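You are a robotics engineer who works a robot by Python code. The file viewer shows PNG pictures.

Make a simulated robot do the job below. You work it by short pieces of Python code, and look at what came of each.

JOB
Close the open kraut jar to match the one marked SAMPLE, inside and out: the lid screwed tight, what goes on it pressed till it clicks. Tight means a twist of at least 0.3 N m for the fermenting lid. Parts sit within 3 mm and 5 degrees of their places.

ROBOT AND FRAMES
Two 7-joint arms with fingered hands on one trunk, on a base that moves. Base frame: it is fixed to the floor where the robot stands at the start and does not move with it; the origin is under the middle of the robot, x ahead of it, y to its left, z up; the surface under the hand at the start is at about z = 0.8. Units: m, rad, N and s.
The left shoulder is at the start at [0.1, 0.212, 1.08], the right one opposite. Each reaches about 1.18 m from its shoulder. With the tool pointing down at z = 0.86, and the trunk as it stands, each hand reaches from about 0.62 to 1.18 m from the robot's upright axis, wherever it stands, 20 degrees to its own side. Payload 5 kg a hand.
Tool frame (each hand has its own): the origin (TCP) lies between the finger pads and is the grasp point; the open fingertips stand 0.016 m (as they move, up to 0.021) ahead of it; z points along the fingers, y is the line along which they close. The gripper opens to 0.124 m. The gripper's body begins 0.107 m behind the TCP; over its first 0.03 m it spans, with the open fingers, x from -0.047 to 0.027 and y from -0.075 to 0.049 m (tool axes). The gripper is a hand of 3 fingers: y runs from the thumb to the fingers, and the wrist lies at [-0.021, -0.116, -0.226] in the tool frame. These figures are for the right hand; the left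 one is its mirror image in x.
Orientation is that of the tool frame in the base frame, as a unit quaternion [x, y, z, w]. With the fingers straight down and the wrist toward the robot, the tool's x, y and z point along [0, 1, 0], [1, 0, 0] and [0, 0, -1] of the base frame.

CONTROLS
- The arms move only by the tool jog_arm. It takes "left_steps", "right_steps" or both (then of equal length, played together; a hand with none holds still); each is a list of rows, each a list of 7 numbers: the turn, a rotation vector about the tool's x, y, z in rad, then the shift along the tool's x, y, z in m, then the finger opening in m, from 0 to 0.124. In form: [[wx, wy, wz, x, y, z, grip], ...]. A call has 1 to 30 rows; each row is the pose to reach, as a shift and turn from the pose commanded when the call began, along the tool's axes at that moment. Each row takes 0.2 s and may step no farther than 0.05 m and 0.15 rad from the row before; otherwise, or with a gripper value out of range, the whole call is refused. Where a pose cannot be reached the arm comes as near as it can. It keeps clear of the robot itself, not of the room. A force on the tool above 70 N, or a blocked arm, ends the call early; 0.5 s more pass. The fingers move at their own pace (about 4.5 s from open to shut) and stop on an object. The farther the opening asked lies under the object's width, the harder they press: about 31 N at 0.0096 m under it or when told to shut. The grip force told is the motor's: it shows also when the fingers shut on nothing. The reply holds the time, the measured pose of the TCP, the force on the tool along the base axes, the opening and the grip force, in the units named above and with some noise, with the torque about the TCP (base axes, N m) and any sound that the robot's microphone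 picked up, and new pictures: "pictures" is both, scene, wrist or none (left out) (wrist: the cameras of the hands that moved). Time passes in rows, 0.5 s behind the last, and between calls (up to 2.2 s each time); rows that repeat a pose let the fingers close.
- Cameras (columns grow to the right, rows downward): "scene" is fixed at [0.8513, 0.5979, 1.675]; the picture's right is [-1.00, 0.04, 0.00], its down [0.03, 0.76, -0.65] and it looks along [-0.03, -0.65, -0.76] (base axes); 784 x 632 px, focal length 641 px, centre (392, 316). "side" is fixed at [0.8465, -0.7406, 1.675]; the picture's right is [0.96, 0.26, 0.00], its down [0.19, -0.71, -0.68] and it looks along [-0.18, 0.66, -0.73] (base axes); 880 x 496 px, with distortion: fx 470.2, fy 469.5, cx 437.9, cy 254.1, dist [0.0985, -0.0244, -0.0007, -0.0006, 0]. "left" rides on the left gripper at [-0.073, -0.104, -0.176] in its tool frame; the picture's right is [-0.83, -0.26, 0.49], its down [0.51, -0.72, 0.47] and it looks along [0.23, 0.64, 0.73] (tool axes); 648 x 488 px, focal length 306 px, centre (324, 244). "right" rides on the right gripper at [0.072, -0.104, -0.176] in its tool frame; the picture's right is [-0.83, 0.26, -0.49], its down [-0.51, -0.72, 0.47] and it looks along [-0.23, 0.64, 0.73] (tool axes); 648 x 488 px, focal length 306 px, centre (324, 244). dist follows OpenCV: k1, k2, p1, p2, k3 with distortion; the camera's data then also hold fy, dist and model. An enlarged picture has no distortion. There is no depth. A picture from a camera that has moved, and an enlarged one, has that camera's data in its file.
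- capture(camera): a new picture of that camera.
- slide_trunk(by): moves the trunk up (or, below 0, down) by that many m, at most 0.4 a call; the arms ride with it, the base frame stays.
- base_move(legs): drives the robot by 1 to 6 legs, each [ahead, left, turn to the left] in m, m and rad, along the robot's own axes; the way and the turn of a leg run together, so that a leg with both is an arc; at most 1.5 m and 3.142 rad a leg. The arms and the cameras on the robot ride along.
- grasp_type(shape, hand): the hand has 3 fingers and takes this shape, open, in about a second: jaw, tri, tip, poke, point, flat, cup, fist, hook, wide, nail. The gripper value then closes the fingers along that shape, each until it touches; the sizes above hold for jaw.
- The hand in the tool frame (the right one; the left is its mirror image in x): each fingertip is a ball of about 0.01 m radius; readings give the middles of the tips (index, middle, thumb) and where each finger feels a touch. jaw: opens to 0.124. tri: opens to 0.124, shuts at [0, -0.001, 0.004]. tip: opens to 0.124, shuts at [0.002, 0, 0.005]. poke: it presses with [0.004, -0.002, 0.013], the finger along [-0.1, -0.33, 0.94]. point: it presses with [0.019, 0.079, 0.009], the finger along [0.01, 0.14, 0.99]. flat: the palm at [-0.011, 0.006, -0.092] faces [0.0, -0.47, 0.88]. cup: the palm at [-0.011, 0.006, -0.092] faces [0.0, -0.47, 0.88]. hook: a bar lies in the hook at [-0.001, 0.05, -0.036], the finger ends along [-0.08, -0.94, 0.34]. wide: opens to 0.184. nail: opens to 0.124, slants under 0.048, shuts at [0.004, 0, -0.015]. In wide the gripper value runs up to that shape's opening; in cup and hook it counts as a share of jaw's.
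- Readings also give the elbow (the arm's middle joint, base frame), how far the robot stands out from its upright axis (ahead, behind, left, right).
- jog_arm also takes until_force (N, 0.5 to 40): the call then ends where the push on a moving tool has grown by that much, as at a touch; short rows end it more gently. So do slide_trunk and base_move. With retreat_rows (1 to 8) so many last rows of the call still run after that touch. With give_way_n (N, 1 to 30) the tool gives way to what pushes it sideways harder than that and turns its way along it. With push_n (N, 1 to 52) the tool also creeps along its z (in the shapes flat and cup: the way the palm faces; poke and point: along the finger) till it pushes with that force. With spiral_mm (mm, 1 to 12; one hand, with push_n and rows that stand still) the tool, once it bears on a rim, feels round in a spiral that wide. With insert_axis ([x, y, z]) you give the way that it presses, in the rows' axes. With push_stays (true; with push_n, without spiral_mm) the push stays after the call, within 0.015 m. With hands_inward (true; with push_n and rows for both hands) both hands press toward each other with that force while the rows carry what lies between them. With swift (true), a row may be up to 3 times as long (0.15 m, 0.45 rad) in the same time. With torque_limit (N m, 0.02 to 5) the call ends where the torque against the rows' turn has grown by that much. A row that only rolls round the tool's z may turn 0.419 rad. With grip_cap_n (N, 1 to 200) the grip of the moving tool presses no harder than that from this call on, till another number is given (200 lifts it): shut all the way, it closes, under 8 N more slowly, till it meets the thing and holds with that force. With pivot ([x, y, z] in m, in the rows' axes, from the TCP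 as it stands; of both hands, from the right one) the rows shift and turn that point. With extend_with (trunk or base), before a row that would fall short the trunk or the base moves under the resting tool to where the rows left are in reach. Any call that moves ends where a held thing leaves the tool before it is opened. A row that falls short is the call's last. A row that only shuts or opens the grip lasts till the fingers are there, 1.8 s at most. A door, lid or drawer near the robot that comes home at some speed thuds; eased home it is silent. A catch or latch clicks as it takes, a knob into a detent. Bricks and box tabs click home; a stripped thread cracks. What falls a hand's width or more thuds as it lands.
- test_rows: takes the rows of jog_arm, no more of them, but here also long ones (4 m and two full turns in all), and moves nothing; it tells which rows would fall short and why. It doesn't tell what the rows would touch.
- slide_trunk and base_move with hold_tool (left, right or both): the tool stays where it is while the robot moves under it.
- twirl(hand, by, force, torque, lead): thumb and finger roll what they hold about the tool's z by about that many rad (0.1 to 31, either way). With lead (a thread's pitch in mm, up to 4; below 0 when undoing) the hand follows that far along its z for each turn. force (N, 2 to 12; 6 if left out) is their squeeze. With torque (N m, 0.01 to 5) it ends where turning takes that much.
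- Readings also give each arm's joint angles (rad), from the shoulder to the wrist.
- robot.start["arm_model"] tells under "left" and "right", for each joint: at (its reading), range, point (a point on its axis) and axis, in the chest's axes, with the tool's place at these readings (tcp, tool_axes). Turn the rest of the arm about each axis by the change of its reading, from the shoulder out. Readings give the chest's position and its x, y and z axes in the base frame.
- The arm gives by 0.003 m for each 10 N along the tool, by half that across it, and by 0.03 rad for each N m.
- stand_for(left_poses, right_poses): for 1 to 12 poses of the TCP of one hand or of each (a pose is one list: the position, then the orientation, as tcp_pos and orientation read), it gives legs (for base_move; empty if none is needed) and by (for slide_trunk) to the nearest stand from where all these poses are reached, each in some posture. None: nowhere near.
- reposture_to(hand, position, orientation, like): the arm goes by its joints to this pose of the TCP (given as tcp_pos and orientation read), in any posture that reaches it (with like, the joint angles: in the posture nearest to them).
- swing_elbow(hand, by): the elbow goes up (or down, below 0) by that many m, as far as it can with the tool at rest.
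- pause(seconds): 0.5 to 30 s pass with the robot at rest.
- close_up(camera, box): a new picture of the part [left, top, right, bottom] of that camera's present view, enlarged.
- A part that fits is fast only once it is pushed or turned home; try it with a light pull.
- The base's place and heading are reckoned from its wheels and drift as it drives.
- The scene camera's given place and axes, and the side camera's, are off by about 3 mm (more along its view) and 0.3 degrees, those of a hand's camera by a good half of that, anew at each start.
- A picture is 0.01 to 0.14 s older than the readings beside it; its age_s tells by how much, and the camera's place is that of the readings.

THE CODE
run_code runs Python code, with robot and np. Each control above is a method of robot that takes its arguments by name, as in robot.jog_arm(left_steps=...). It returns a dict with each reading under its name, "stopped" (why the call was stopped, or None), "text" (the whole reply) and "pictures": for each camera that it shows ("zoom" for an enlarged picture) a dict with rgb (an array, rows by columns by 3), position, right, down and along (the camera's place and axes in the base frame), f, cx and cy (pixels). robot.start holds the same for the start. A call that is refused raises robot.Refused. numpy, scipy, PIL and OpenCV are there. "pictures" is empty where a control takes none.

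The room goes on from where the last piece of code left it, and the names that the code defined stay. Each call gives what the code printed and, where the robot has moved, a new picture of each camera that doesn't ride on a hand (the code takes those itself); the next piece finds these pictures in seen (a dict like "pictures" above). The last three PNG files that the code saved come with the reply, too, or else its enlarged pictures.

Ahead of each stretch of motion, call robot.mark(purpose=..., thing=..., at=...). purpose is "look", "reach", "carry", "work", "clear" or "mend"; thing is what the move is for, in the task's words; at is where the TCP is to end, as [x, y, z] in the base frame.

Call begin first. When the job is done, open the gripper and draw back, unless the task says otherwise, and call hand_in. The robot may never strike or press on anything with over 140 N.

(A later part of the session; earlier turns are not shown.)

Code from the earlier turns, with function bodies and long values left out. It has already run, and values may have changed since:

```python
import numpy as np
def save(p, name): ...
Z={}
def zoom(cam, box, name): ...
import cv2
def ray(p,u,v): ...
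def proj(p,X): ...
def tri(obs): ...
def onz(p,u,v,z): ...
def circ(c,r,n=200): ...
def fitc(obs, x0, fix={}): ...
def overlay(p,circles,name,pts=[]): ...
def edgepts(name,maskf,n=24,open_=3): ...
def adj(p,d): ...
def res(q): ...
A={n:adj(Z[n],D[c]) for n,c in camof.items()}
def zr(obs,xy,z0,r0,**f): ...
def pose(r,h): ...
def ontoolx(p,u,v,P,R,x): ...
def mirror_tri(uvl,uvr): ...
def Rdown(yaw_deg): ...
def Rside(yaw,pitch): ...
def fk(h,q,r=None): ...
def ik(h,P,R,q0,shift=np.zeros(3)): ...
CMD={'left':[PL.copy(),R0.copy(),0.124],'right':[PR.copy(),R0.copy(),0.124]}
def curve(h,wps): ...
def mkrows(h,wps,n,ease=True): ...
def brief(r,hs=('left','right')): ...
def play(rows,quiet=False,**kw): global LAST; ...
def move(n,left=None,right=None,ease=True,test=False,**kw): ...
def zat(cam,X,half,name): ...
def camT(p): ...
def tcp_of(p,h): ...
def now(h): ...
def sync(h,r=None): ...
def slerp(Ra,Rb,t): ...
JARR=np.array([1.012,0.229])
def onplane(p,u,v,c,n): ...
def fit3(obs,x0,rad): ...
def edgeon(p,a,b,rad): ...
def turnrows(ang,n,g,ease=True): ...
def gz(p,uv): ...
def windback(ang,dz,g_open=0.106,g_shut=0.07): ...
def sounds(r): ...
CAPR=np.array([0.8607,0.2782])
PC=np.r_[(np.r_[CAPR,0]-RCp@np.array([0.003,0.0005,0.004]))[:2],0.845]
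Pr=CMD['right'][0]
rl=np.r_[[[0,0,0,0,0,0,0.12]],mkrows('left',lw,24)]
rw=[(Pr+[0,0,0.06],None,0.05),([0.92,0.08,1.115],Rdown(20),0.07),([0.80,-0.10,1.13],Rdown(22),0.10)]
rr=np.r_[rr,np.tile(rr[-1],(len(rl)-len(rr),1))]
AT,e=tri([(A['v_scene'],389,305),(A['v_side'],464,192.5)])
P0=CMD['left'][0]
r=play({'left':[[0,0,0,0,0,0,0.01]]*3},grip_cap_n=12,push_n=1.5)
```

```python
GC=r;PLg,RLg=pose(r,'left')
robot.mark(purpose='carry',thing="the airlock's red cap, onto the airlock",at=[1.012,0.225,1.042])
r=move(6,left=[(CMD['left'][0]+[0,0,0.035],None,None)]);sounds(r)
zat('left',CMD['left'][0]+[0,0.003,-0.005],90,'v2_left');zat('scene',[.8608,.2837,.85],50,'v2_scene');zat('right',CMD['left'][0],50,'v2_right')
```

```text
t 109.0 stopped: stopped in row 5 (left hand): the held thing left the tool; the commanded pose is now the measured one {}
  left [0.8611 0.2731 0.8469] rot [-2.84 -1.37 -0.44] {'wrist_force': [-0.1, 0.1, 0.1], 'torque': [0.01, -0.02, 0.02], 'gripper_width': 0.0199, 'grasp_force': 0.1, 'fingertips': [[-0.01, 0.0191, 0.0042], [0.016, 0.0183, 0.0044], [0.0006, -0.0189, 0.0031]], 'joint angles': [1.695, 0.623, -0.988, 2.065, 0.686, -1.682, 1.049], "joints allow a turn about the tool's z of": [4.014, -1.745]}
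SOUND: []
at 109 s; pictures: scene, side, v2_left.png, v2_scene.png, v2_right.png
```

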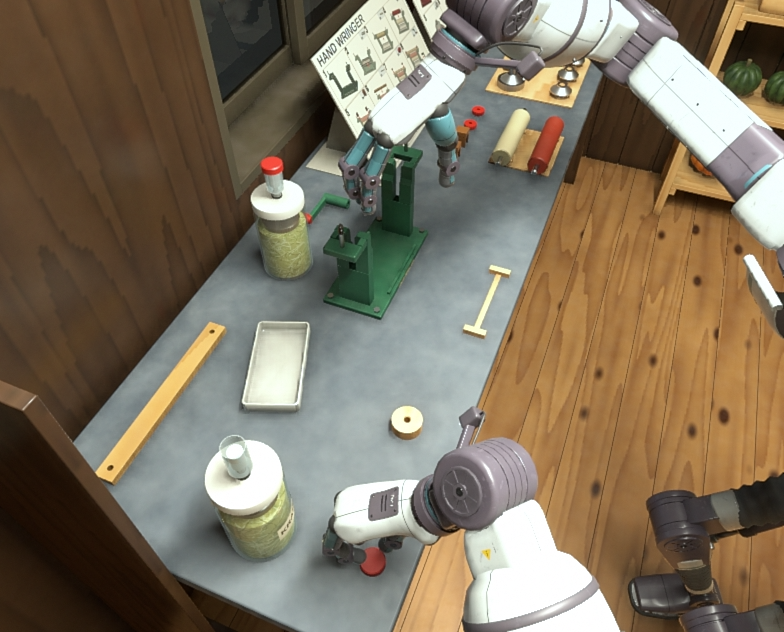

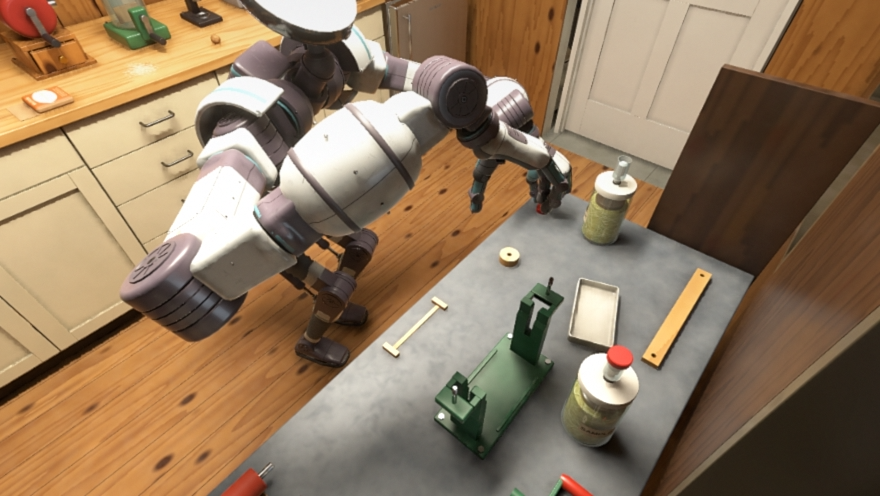

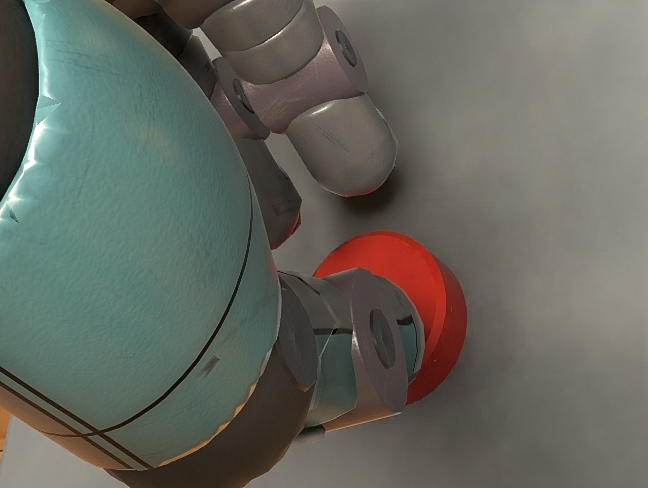

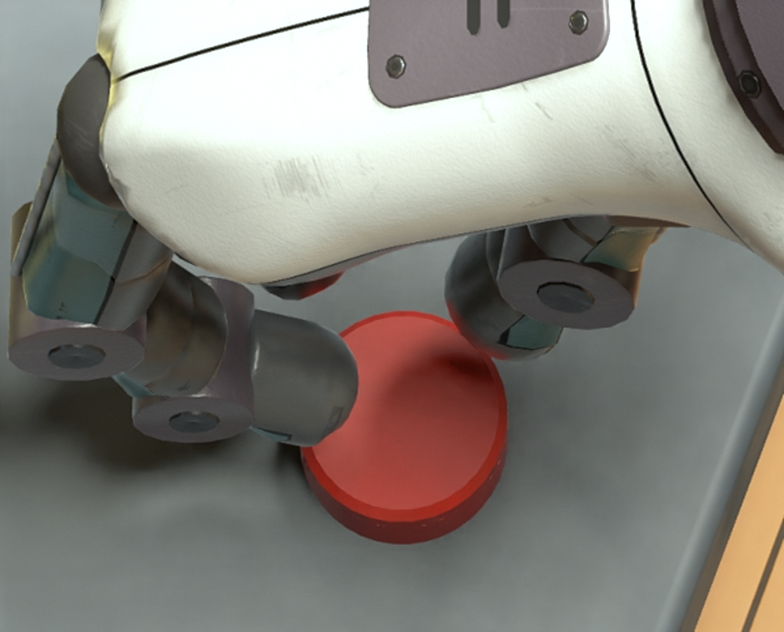

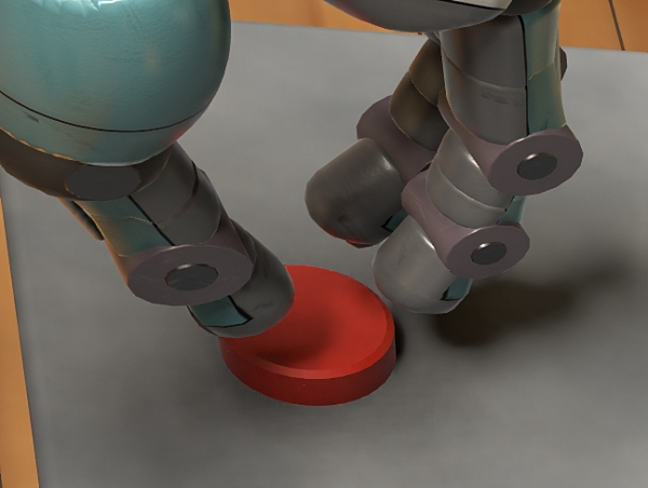

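```python
c=fitc([(A['v2_scene'],[(412,311),(507,412),(400,523),(345,333),(470,494),(325,488)])],[.861,.284,.8135,.018],{2:.8135});print('cap world',c)
c0=fitc([(A['cap_scene'],[(224,320),(543,315),(384,475),(384,155)])],[.861,.284,.8135,.018],{2:.8135});print('before',c0)
CAPR2=np.array([0.8598,0.2787])+(c[0]-c0[0])[:2];print(CAPR2)
robot.mark(purpose='mend',thing="the airlock's red cap, gripped anew with the nails",at=[float(CAPR2[0]),float(CAPR2[1])+0.003,0.80])
r=robot.grasp_type(shape='nail',hand='left');LAST=r;brief(r,['left'])
RN=Rdown(-3);CMD['left'][2]=0.046
rows=mkrows('left',[([CAPR2[0],CAPR2[1]+0.003,0.834],RN,0.046)],13)
r=play({'left':rows})
zat('left',[*CAPR2,0.83],110,'v2_left');zat('scene',[.8608,.2837,.83],55,'v2_scene');zat('right',[*CAPR2,0.835],50,'v2_right')
```

```text
cap world (array([0.8597, 0.2869, 0.8135, 0.0177]), 0.2)
before (array([0.8606, 0.2837, 0.8135, 0.0179]), 0.01)
[0.8589 0.2819]
t 110.1 stopped: None {}
  left [0.861  0.2731 0.8469] rot [-2.68 -1.45 -0.36] {'wrist_force': [0.3, 0.2, 0.1], 'torque': [0.0, 0.01, -0.01], 'gripper_width': 0.1131, 'grasp_force': 0.0, 'fingertips': [[-0.0003, 0.0658, 0.0044], [0.0133, -0.0045, -0.0548], [0.0, -0.0685, 0.0024]], 'joint angles': [1.696, 0.623, -0.988, 2.065, 0.686, -1.684, 1.049]}
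t 114.5 stopped: None {}
  left [0.8585 0.2846 0.8332] rot [-2.75 -0.    0.16] {'wrist_force': [-0.3, 0.7, -0.8], 'torque': [-0.01, 0.01, 0.0], 'gripper_width': 0.0463, 'grasp_force': 0.0, 'fingertips': [[-0.0021, 0.0331, -0.0149], [0.0128, -0.0038, -0.0558], [-0.0028, -0.0341, -0.0155]], 'joint angles': [1.679, 0.641, -0.984, 2.059, 0.698, -1.677, 1.031], "joints allow a turn about the tool's z of": [4.014, -1.745]}
at 115 s; pictures: scene, side, v2_left.png, v2_scene.png, v2_right.png
```

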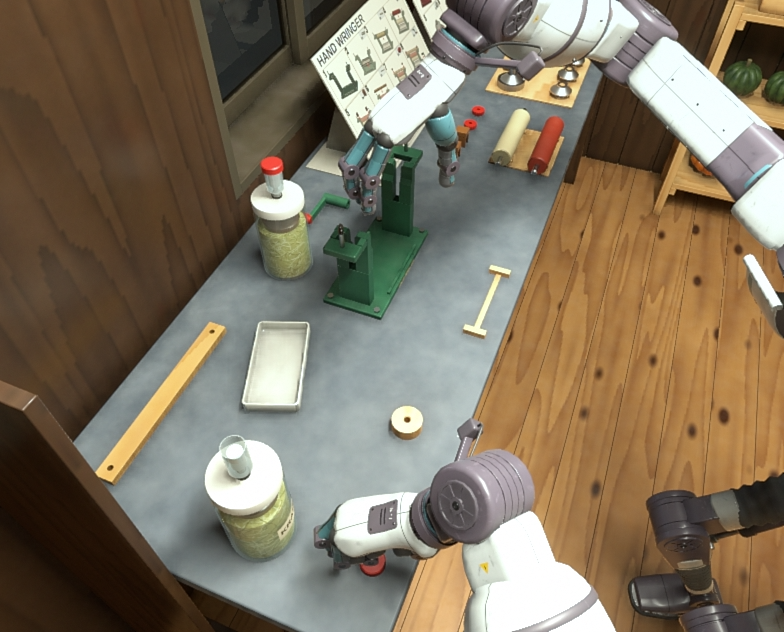

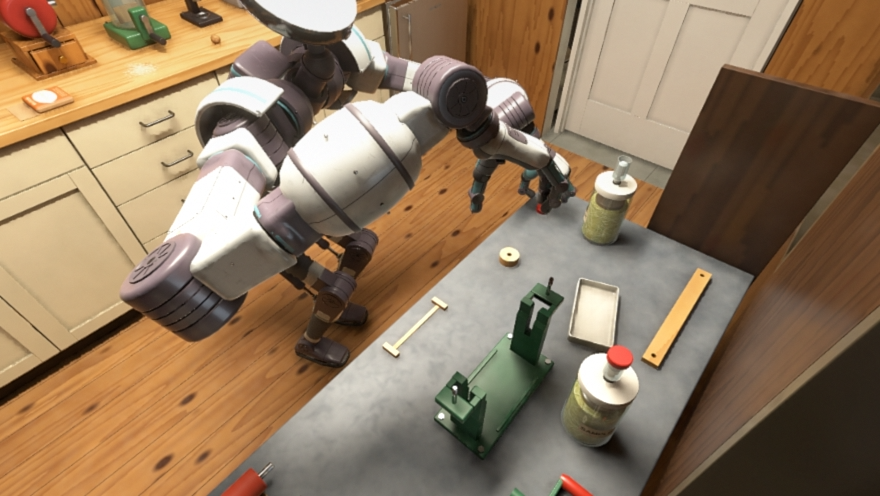

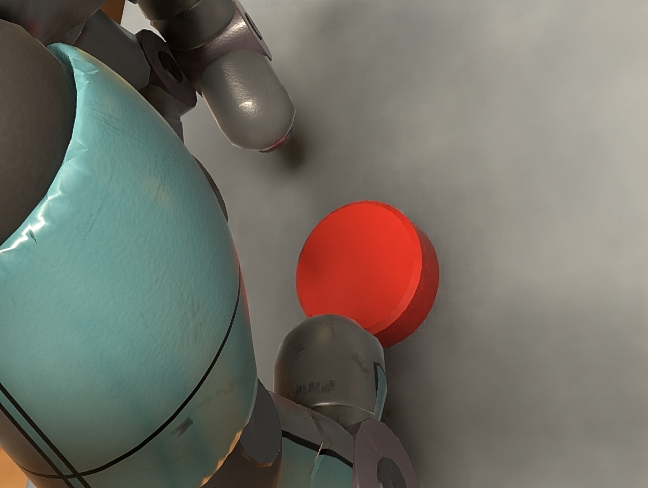

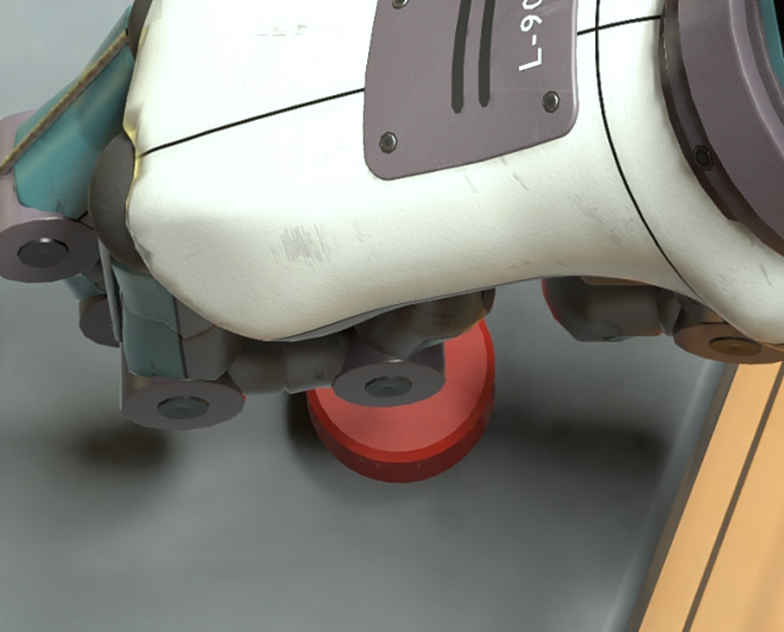

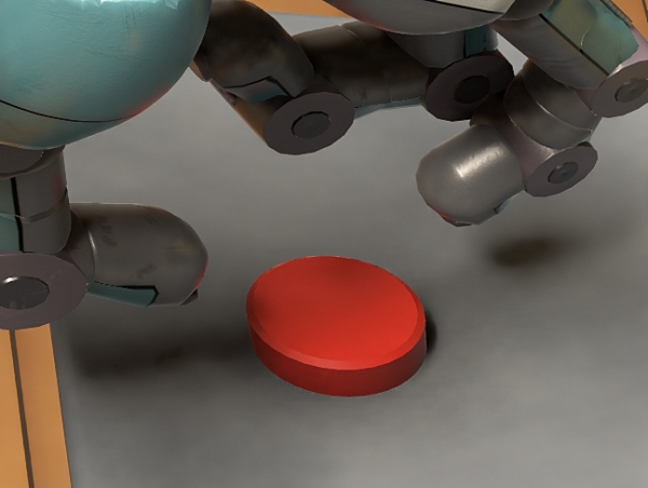

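```python
c=fitc([(A['v2_left'],[(296,277),(367,201),(422,258),(402,312),(320,225),(405,214),(305,312)])],[.861,.278,.812,.018],{2:.8105});Pn,Rn=tcp_of(A['v2_left'],'left')
ct=Rn.T@(c[0][:3]-Pn);print(c,Pn,'cap in tool',ct)
cor=Rn@(np.array([ct[0]+0.003,ct[1]+0.0005,0]));print(cor)
P0=CMD['left'][0]+np.clip(cor,-0.002,0.002)*[1,1,0]
r=move(10,left=[(P0+[0,0,-0.01],None,None),([P0[0],P0[1],0.791],None,None)],ease=False,until_force=2.0)
zat('left',[*CAPR2,0.81],110,'v2_left');zat('right',[*CAPR2,0.815],50,'v2_right')
```

```text
(array([0.8596, 0.2826, 0.8105, 0.018 ]), 0.26) [0.85670874 0.28493933 0.83526533] cap in tool [-0.00227505  0.00298968  0.02475963]
[3.52072656e-03 5.54873008e-04 3.93944326e-06]
t 117.2 stopped: stopped in row 10 (left hand): the force on the tool changed by as much as was asked; the commanded pose now lies on the row's line, as far along as the tool got {}
  left [0.8609 0.2873 0.796 ] rot [-2.68 -0.16 -0.  ] {'wrist_force': [0.9, 0.1, 1.7], 'torque': [-0.03, -0.02, -0.01], 'gripper_width': 0.0462, 'grasp_force': 0.0, 'fingertips': [[-0.0021, 0.0331, -0.0149], [0.0128, -0.0038, -0.0558], [-0.0028, -0.0341, -0.0155]], 'touch': [[-0.0078, 0.0281, -0.0042], None, None], 'joint angles': [1.621, 0.648, -1.004, 2.049, 0.642, -1.625, 1.031], "joints allow a turn about the tool's z of": [4.014, -1.745]}
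at 117 s; pictures: scene, side, v2_left.png, v2_right.png
```

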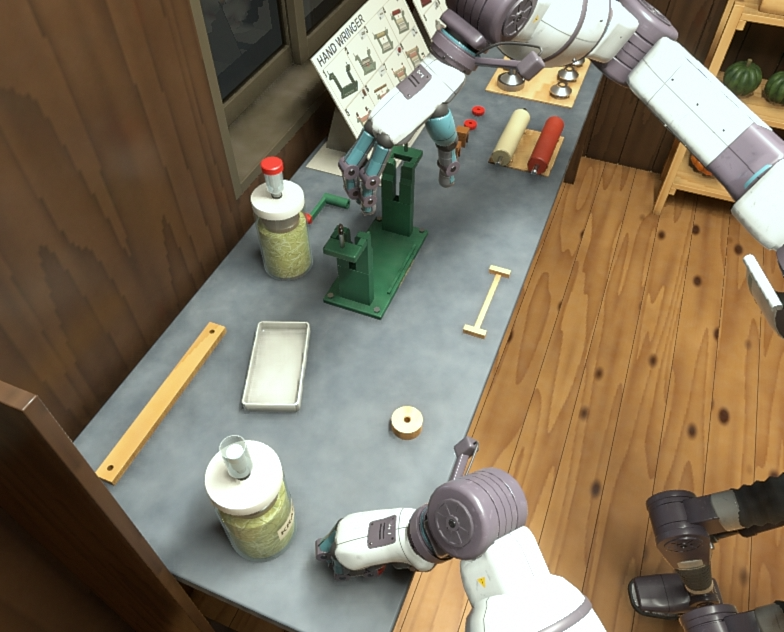

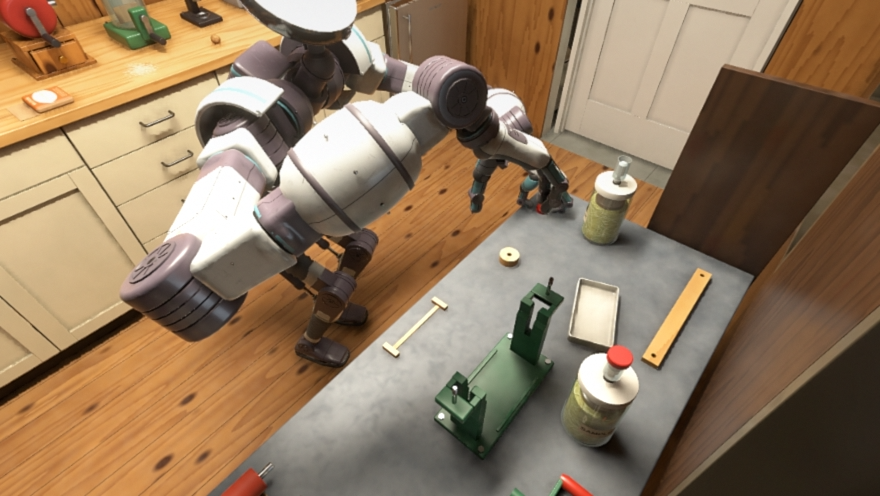

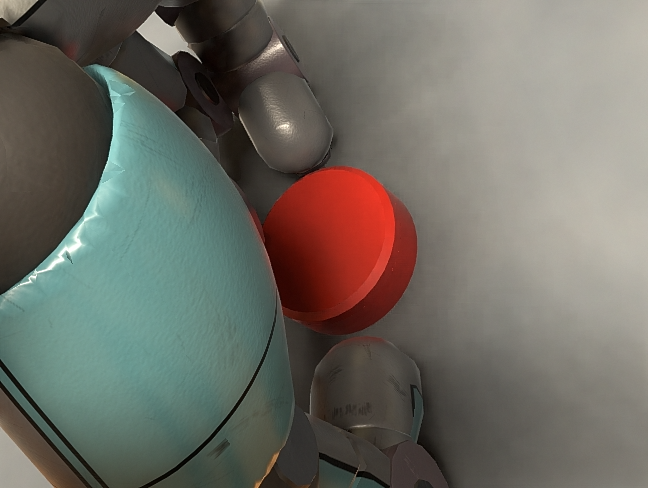

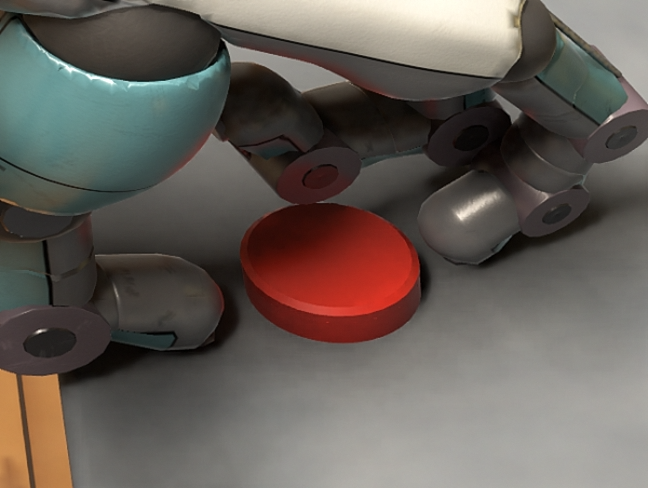

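```python
Pn,Rn=tcp_of(A['v2_left'],'left')
c=fitc([(A['v2_left'],[(263,235),(338,167),(395,228),(372,287),(312,322),(288,189),(378,180)])],[.861,.278,.812,.018],{2:Pn[2]+0.0145})
ct=Rn.T@(c[0][:3]-Pn);print(c,Pn,'cap in tool',ct)
dx=float(np.clip(ct[0]+0.003,-0.003,0.003));print(dx)
r=play({'left':[[0,0,0,dx,0,0,0.044]]+[[0,0,0,dx,0,0,0.0]]*5},grip_cap_n=5,push_n=3);sounds(r)
zat('left',[*CAPR2,0.81],110,'v2_left');zat('right',[*CAPR2,0.815],50,'v2_right')
```

```text
(array([0.8596, 0.2815, 0.8101, 0.0178]), 0.32) [0.858955   0.28569587 0.79560464] cap in tool [-0.00415692  0.00088632 -0.01449384]
-0.0011569211240083374
t 119.4 stopped: None {}
  left [0.8595 0.2847 0.7948] rot [-2.75 -0.24  0.08] {'wrist_force': [0.0, 0.1, 5.1], 'mean force': [0.02, -0.16, 1.95], 'torque': [-0.08, -0.05, 0.02], 'gripper_width': 0.0301, 'grasp_force': 5.2, 'fingertips': [[-0.004, 0.0236, -0.0146], [0.0135, -0.004, -0.0678], [-0.0032, -0.0267, -0.0176]], 'touch': [[-0.0058, 0.0172, -0.0109], None, [-0.003, -0.0183, -0.0163]], 'joint angles': [1.621, 0.646, -1.004, 2.047, 0.639, -1.627, 1.031], "joints allow a turn about the tool's z of": [4.014, -1.745]}
SOUND: []
at 119 s; pictures: scene, side, v2_left.png, v2_right.png
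```

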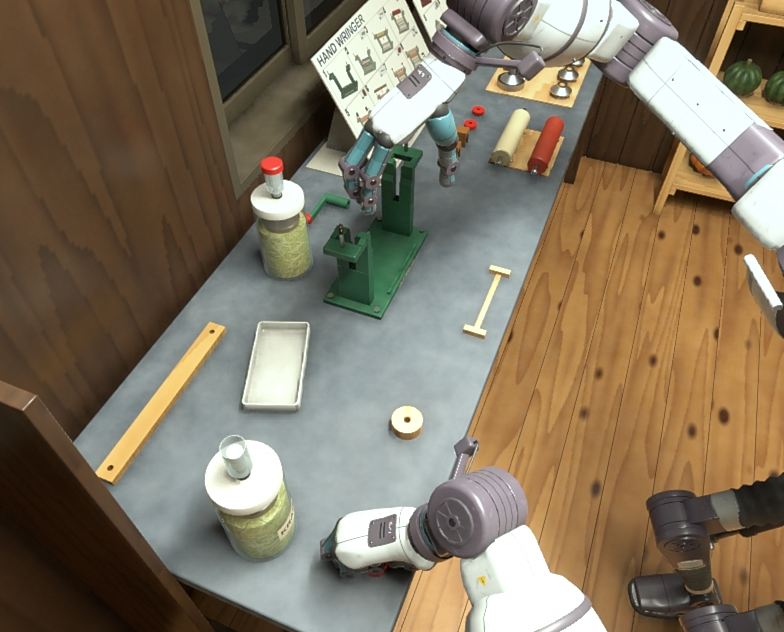

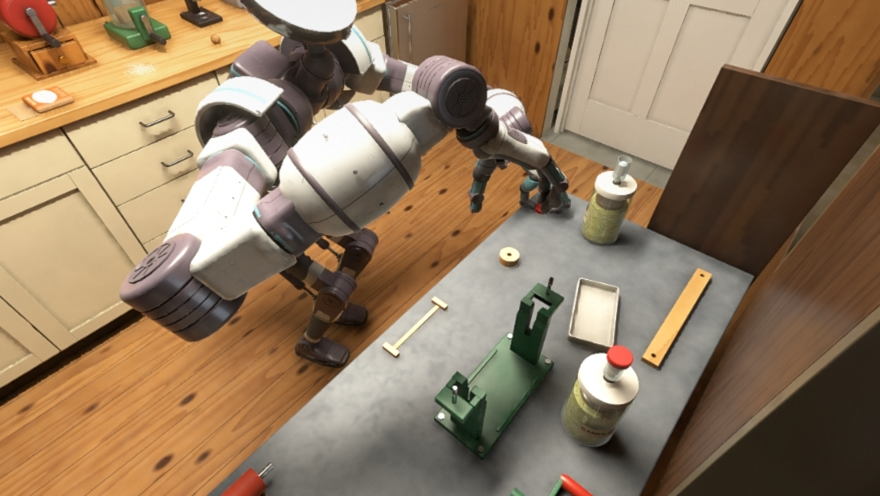

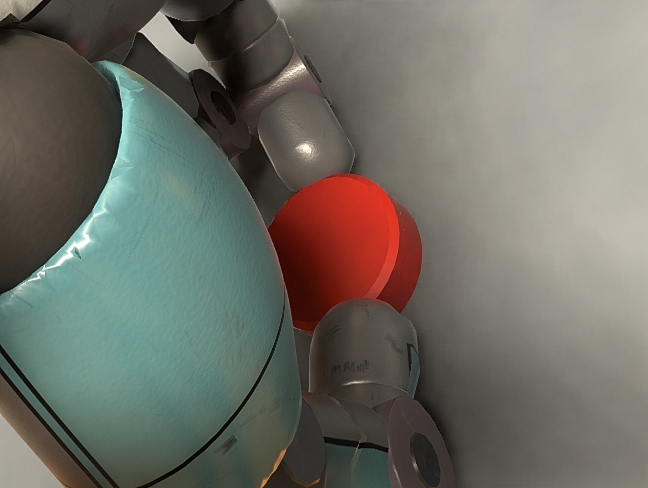

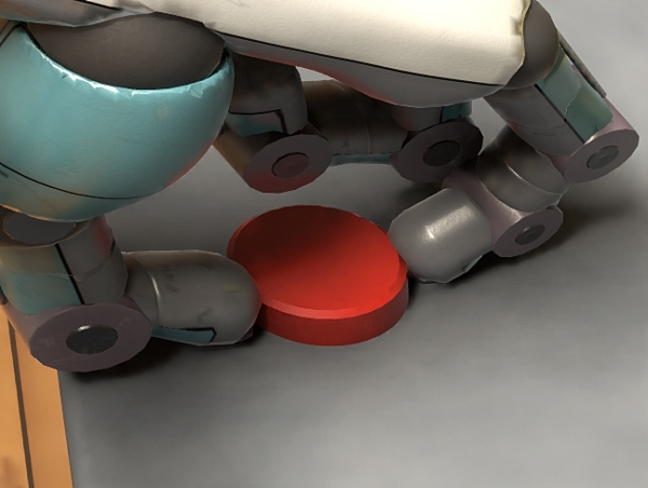

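```python
robot.mark(purpose='carry',thing="the airlock's red cap, onto the airlock",at=[1.012,0.232,1.02])
r=play({'left':[[0,0,0,0,0,-z,0.0] for z in(0.003,0.007,0.013,0.021)]});sounds(r)
zat('left',[*CAPR2,0.828],110,'v2_left');zat('right',[*CAPR2,0.83],50,'v2_right')
```

```text
t 120.7 stopped: None {}
  left [0.8607 0.2846 0.8142] rot [-2.75 -0.    0.16] {'wrist_force': [0.1, -0.1, -0.6], 'torque': [0.0, -0.01, -0.02], 'gripper_width': 0.0305, 'grasp_force': 3.2, 'fingertips': [[-0.0042, 0.0244, -0.0148], [0.0128, -0.0037, -0.0657], [-0.0032, -0.0267, -0.0176]], 'touch': [[-0.0031, 0.0171, -0.0149], None, [-0.0031, -0.019, -0.0148]], 'joint angles': [1.644, 0.639, -0.984, 2.053, 0.667, -1.658, 1.025], "joints allow a turn about the tool's z of": [4.014, -1.745]}
SOUND: []
at 121 s; pictures: scene, side, v2_left.png, v2_right.png
```

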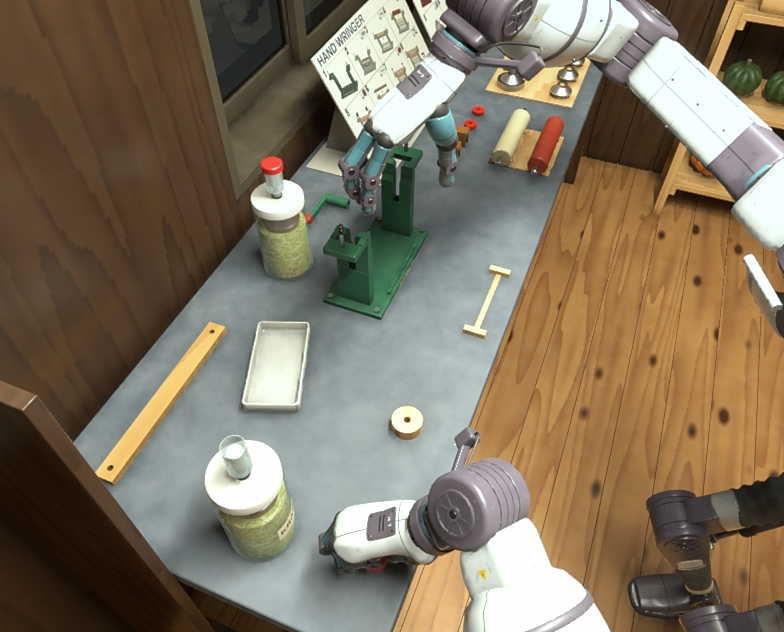

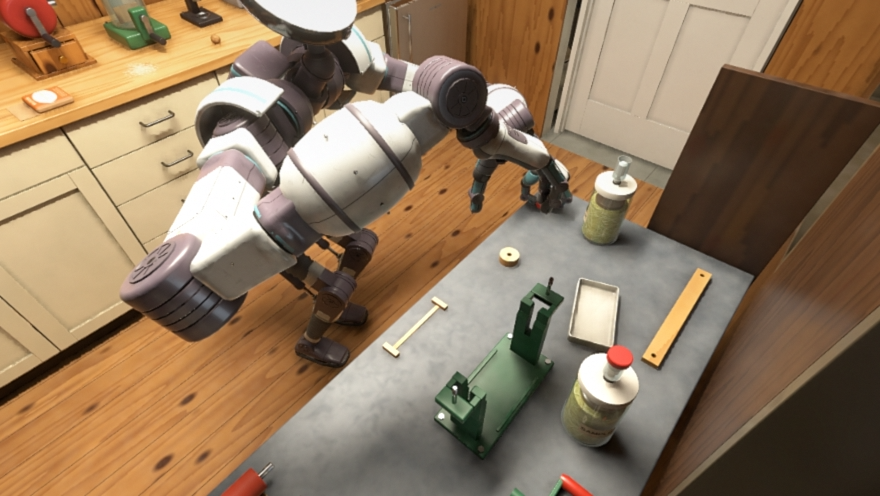

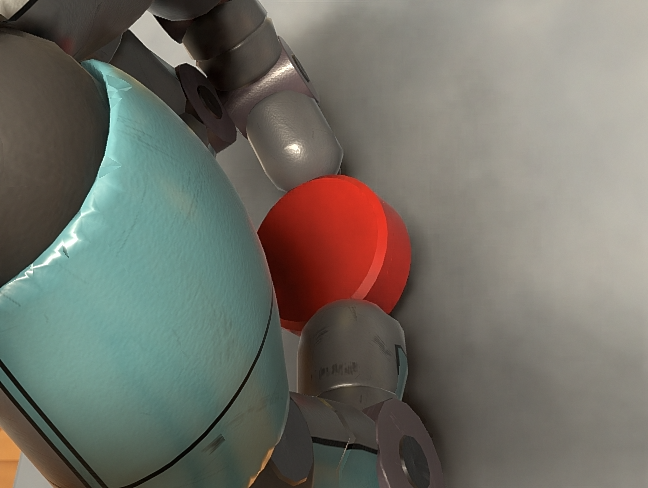

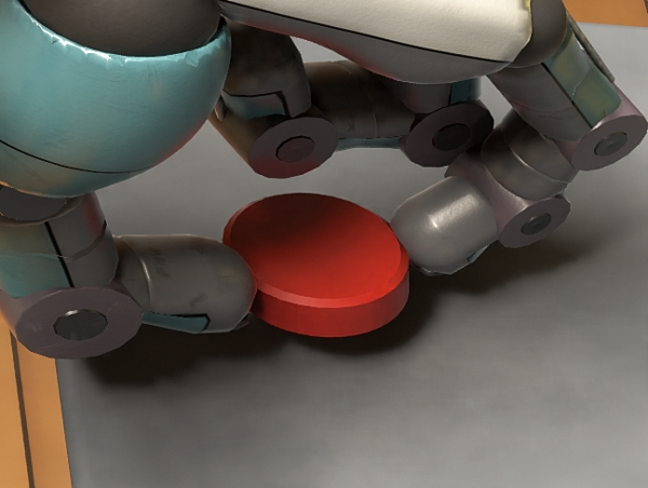

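```python
im0=Z['v2_left']['rgb'].astype(int);p0=Z['v2_left']
def redc(p):
    im=p['rgb'].astype(int);m=(im[...,0]>2.2*im[...,1])&(im[...,0]>60)
    n,lab,stt,cen=cv2.connectedComponentsWithStats(cv2.morphologyEx(m.astype(np.uint8),cv2.MORPH_OPEN,np.ones((3,3),np.uint8)));i=1+np.argmax(stt[1:,4])
    return ((cen[i]-[p['cx'],p['cy']])/p['f']*205).round(2),stt[i,4]
print(redc(p0))
r=robot.pause(seconds=2.0);LAST=r;brief(r,['left'])
zat('left',[*CAPR2,0.828],110,'v3_left');zat('right',[*CAPR2,0.83],50,'v3_right');print(redc(Z['v3_left']))
```

```text
(array([-0.38, 38.37]), np.int32(14877))
t 122.7 stopped: None {}
  left [0.8606 0.2845 0.8141] rot [-2.84 -0.    0.16] {'wrist_force': [0.2, 0.4, 0.2], 'mean force': [-0.01, 0.07, 0.1], 'torque': [0.0, 0.0, -0.01], 'gripper_width': 0.0301, 'grasp_force': 3.2, 'fingertips': [[-0.0042, 0.0244, -0.0148], [0.0135, -0.004, -0.0647], [-0.0026, -0.0273, -0.0165]], 'touch': [[-0.0034, 0.0174, -0.0137], None, [-0.0026, -0.0177, -0.0153]], 'joint angles': [1.644, 0.639, -0.984, 2.051, 0.667, -1.658, 1.025]}
(array([-1.32, 39.51]), np.int32(16446))
at 123 s; pictures: scene, side, v3_left.png, v3_right.png
```

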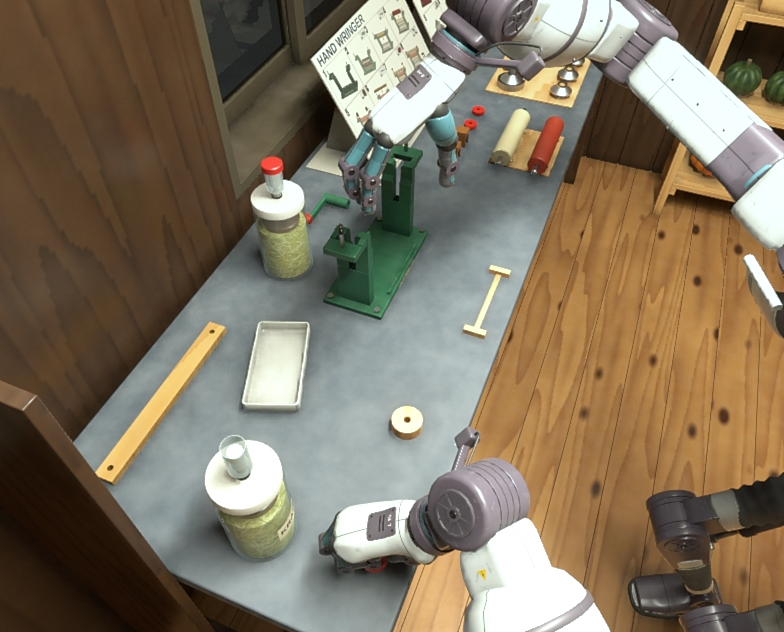

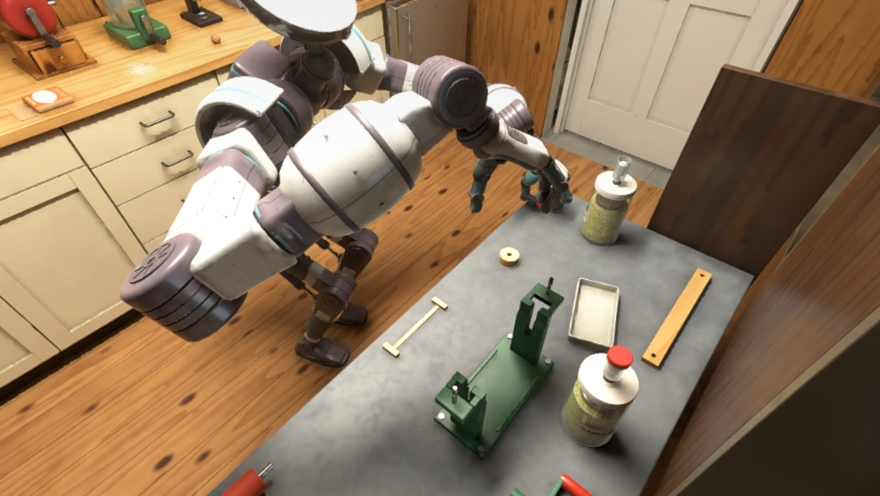

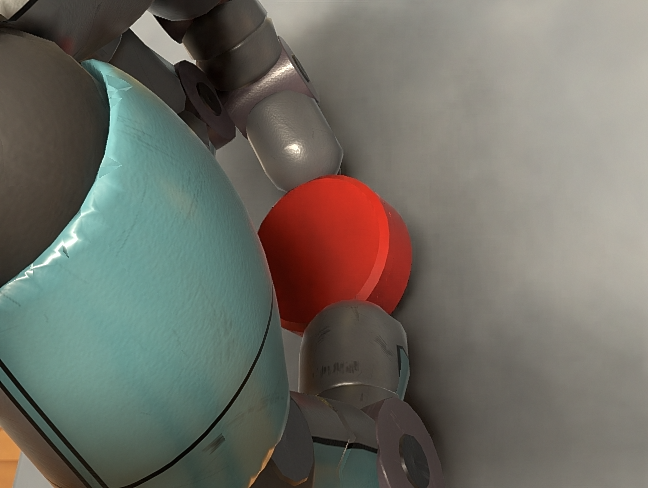

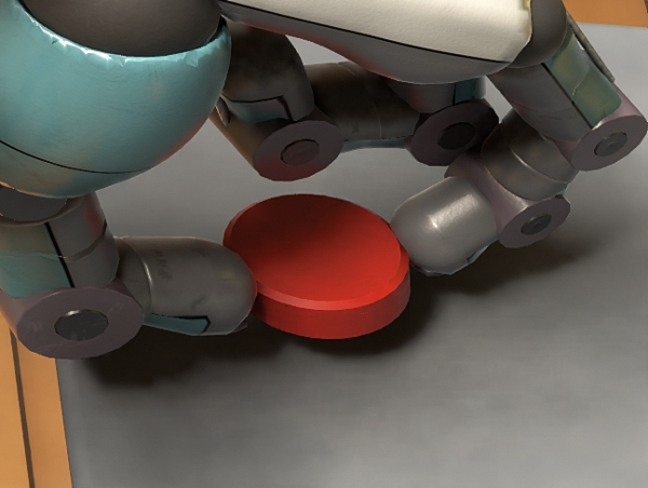

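```python
Pn,Rn=tcp_of(A['v3_left'],'left');PL,RL=pose(r,'left')
cl=[(338,175),(390,228),(373,282),(259,232),(285,194),(375,186)];cr=[(300,194),(409,262),(330,312),(270,297),(240,211),(370,210),(385,297)]
c=fitc([(A['v3_left'],cl)],[.861,.278,.83,.018],{2:Pn[2]+0.0150});CAP_T=Rn.T@(c[0][:3]-Pn);print(c,CAP_T)
print(fit3([(A['v3_left'],cl)],c[0][:3],0.0179),fit3([(A['v3_right'],cr)],c[0][:3],0.0179))
CAP_T=np.array([(CAP_T[0]-0.0032)/2,(CAP_T[1]-0.0006)/2,-0.015])
ATR=AT+[0.0007,-0.005,0]
PT_=np.r_[(ATR-RN@CAP_T)[:2],1.036];print(PT_)
sync('left');CMD['left'][2]=0.0
lw=[([0.872,0.28,0.93],RN,None),([0.905,0.268,1.045],RN,None),([0.985,0.241,1.062],RN,None),(PT_+[0,0,0.008],RN,None),(PT_,RN,None)]
t=move(20,left=lw,test=True)
if 'every row is in reach' in t['text']:
    r=move(20,left=lw);sounds(r)
    zat('left',ATR,110,'w_left');zat('right',ATR,50,'w_right2');zat('side',AT,36,'w_side2')
```

```text
(array([0.8575, 0.282 , 0.8307, 0.0174]), 0.41) [-0.00330698 -0.00159693 -0.01499598]
(array([0.8623, 0.2844, 0.8241]), array([ 2.4 , -4.56]), 0.27) (array([0.8575, 0.2821, 0.8276]), array([ 0.75, -1.06]), 0.18)
[1.01346723 0.23149154 1.036     ]
left max step 0.001 0.031
every row is in reach
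left fingertips at the last pose, as now bent (base frame): [[1.037, 0.227, 1.051], [1.009, 0.245, 1.102], [0.985, 0.231, 1.053]]
t 127.0 stopped: None {}
  left [1.0127 0.2317 1.0361] rot [-3.24  0.01 -0.32] {'wrist_force': [0.6, -0.3, 0.1], 'torque': [0.01, -0.02, 0.0], 'gripper_width': 0.0303, 'grasp_force': 3.0, 'fingertips': [[-0.0042, 0.0244, -0.0148], [0.0135, -0.004, -0.0647], [-0.0033, -0.0282, -0.0175]], 'touch': [[-0.0033, 0.0175, -0.0143], None, [-0.0031, -0.0177, -0.015]], 'joint angles': [2.107, 0.396, -1.025, 1.51, 0.902, -1.662, 0.836], "joints allow a turn about the tool's z of": [2.269, -2.094]}
SOUND: []
at 127 s; pictures: scene, side, w_left.png, w_right2.png, w_side2.png
```

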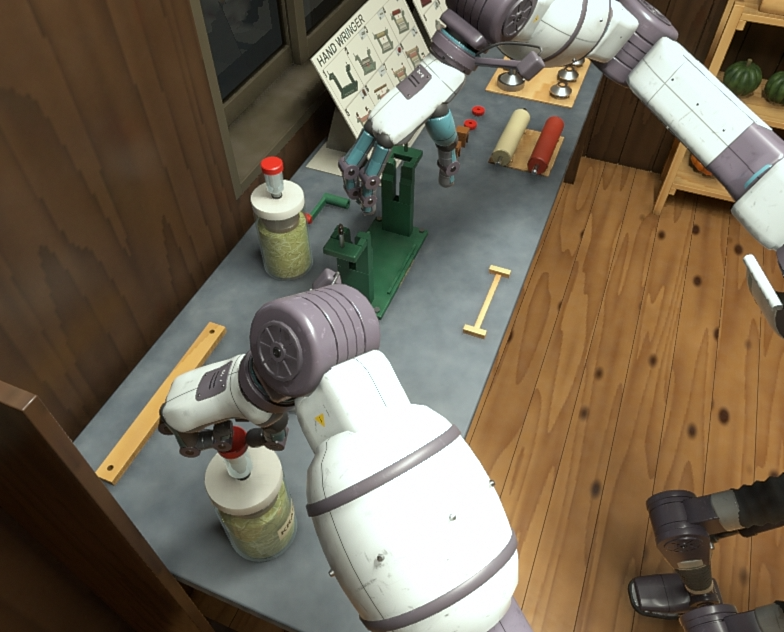

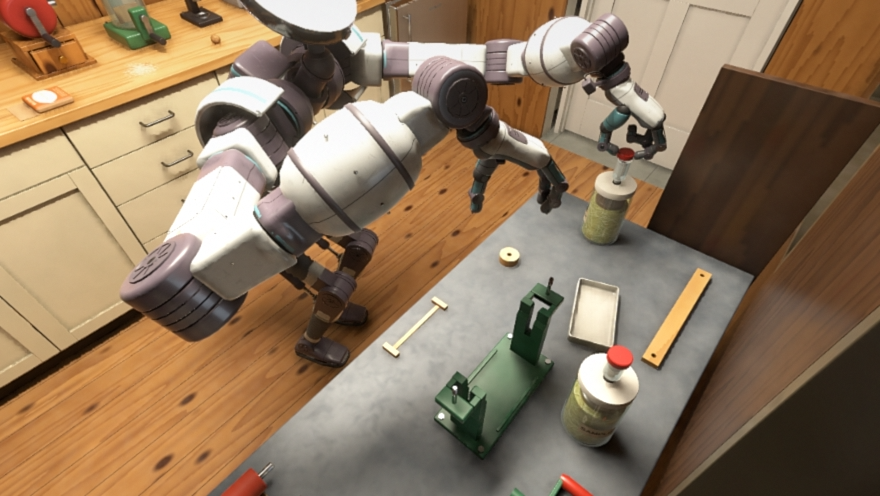

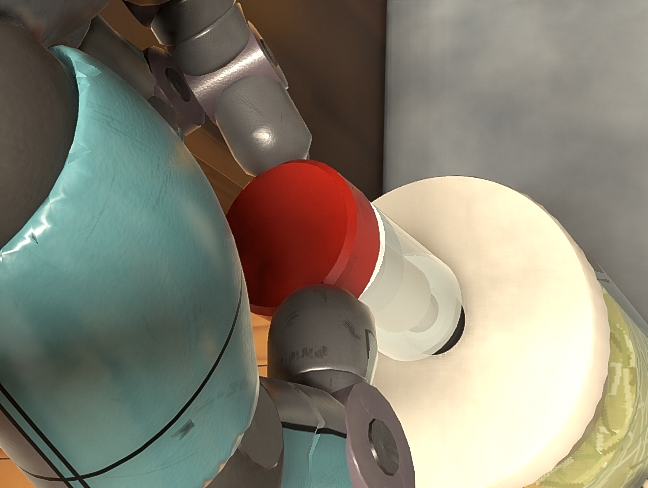

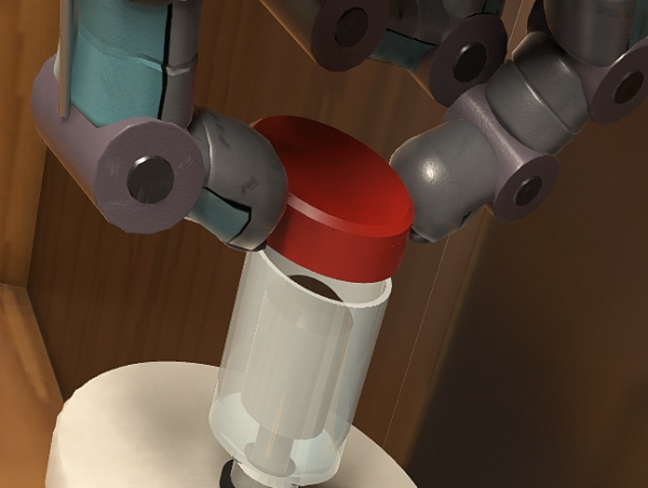

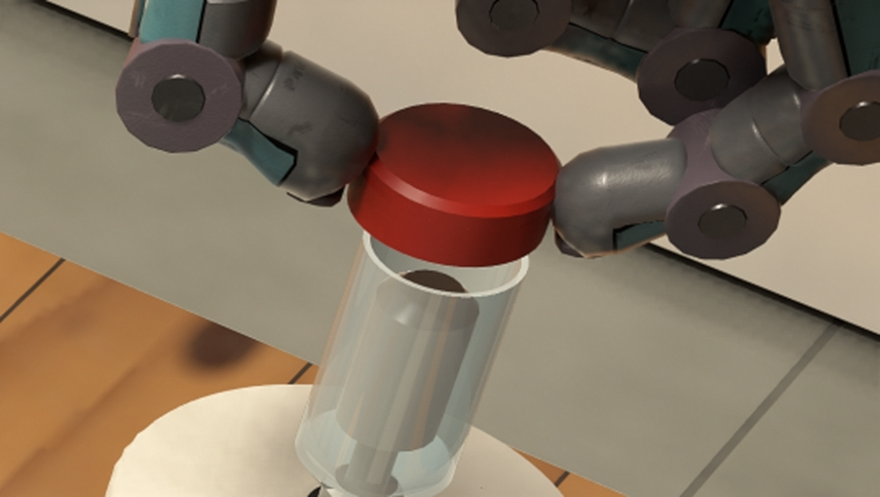

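```python
zat('scene',AT,40,'w_scene2')
overlay(A['w_scene2'],[[*AT,.015],[*AT[:2],1.041,.018],[*AT[:2],1.0515,.018]],'o1.png');overlay(A['w_side2'],[[*AT,.015],[*AT[:2],1.041,.018],[*AT[:2],1.0515,.018]],'o2.png')
```

```text
at 127 s; pictures: w_scene2.png, o1.png, o2.png
```

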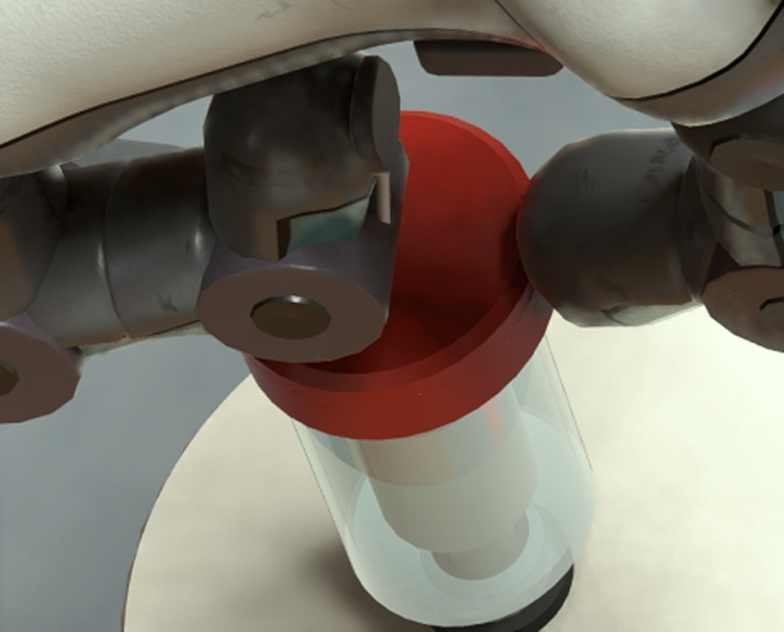

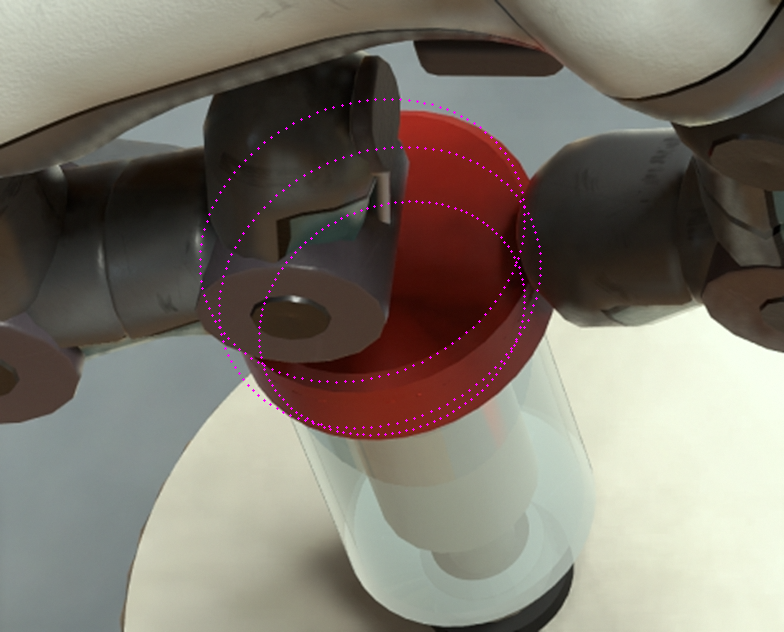

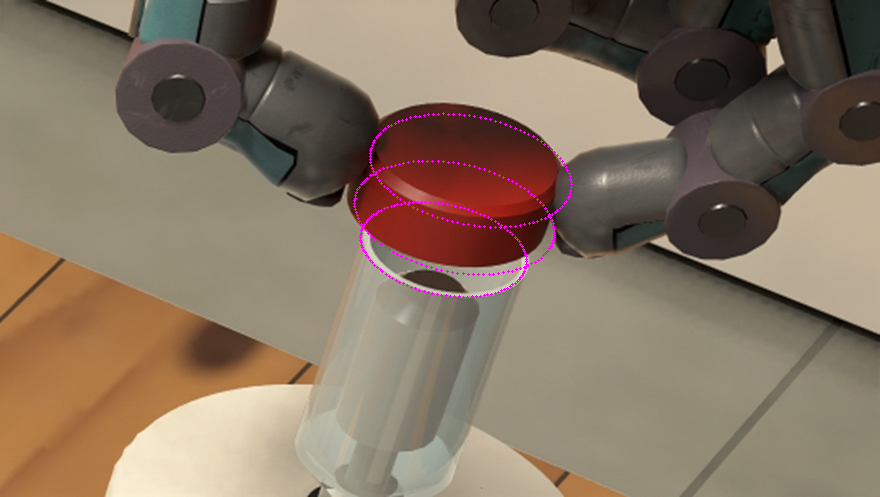

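```python
top=fitc([(A['w_scene2'],[(410,111),(480,132),(520,172),(350,392),(440,372),(500,322),(290,381)]),(A['w_side2'],[(445,103),(400,111),(520,122),(560,172),(480,217),(420,204),(380,181),(530,209)])],[*AT[:2],1.052,.018])
bot=fitc([(A['w_scene2'],[(370,439),(300,423),(260,390),(450,424),(520,372),(549,320)]),(A['w_side2'],[(348,198),(365,229),(410,255),(470,267),(520,259),(545,238)])],[*AT[:2],1.041,.018])
air=fitc([(A['v_scene'],[(272,322),(402,201),(506,287),(375,408),(305,386),(470,365),(315,234),(472,223)]),(A['v_side'],[(389,181),(448,150),(539,205),(480,236),(420,219),(510,167)])],[*AT,.015])
print(top,bot,air)
```

```text
(array([1.0098, 0.2352, 1.0522, 0.0179]), 0.31) (array([1.0098, 0.2349, 1.0415, 0.0182]), 0.38) (array([1.0114, 0.2331, 1.0341, 0.015 ]), 0.33)
at 127 s; pictures: none, as the robot has not moved
```

```python
P0=CMD['left'][0]
r=move(3,left=[(P0+[0.0016,-0.0019,-0.005],None,None)])
zat('scene',AT,40,'w_scene2');zat('side',AT,36,'w_side2')
zb=1.0415+r['left_tcp_pos'][2]-1.0361
overlay(A['w_scene2'],[[*AT[:2],zb,.018],[*AT[:2],zb+.0107,.018]],'o1.png');overlay(A['w_side2'],[[*AT[:2],zb,.018],[*AT[:2],zb+.0107,.018]],'o2.png')
```

```text
t 127.9 stopped: None {}
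  left [1.0134 0.2302 1.031 ] rot [-3.24  0.01 -0.32] {'wrist_force': [0.8, 0.4, -0.9], 'torque': [0.05, 0.0, -0.01], 'gripper_width': 0.0303, 'grasp_force': 3.1, 'fingertips': [[-0.0042, 0.0244, -0.0148], [0.0135, -0.004, -0.0647], [-0.0033, -0.0282, -0.0175]], 'touch': [[-0.0032, 0.0168, -0.0143], None, [-0.0033, -0.0176, -0.0151]], 'joint angles': [2.1, 0.394, -1.026, 1.506, 0.895, -1.655, 0.836], "joints allow a turn about the tool's z of": [2.269, -2.094]}
at 128 s; pictures: scene, side, w_side2.png, o1.png, o2.png
```

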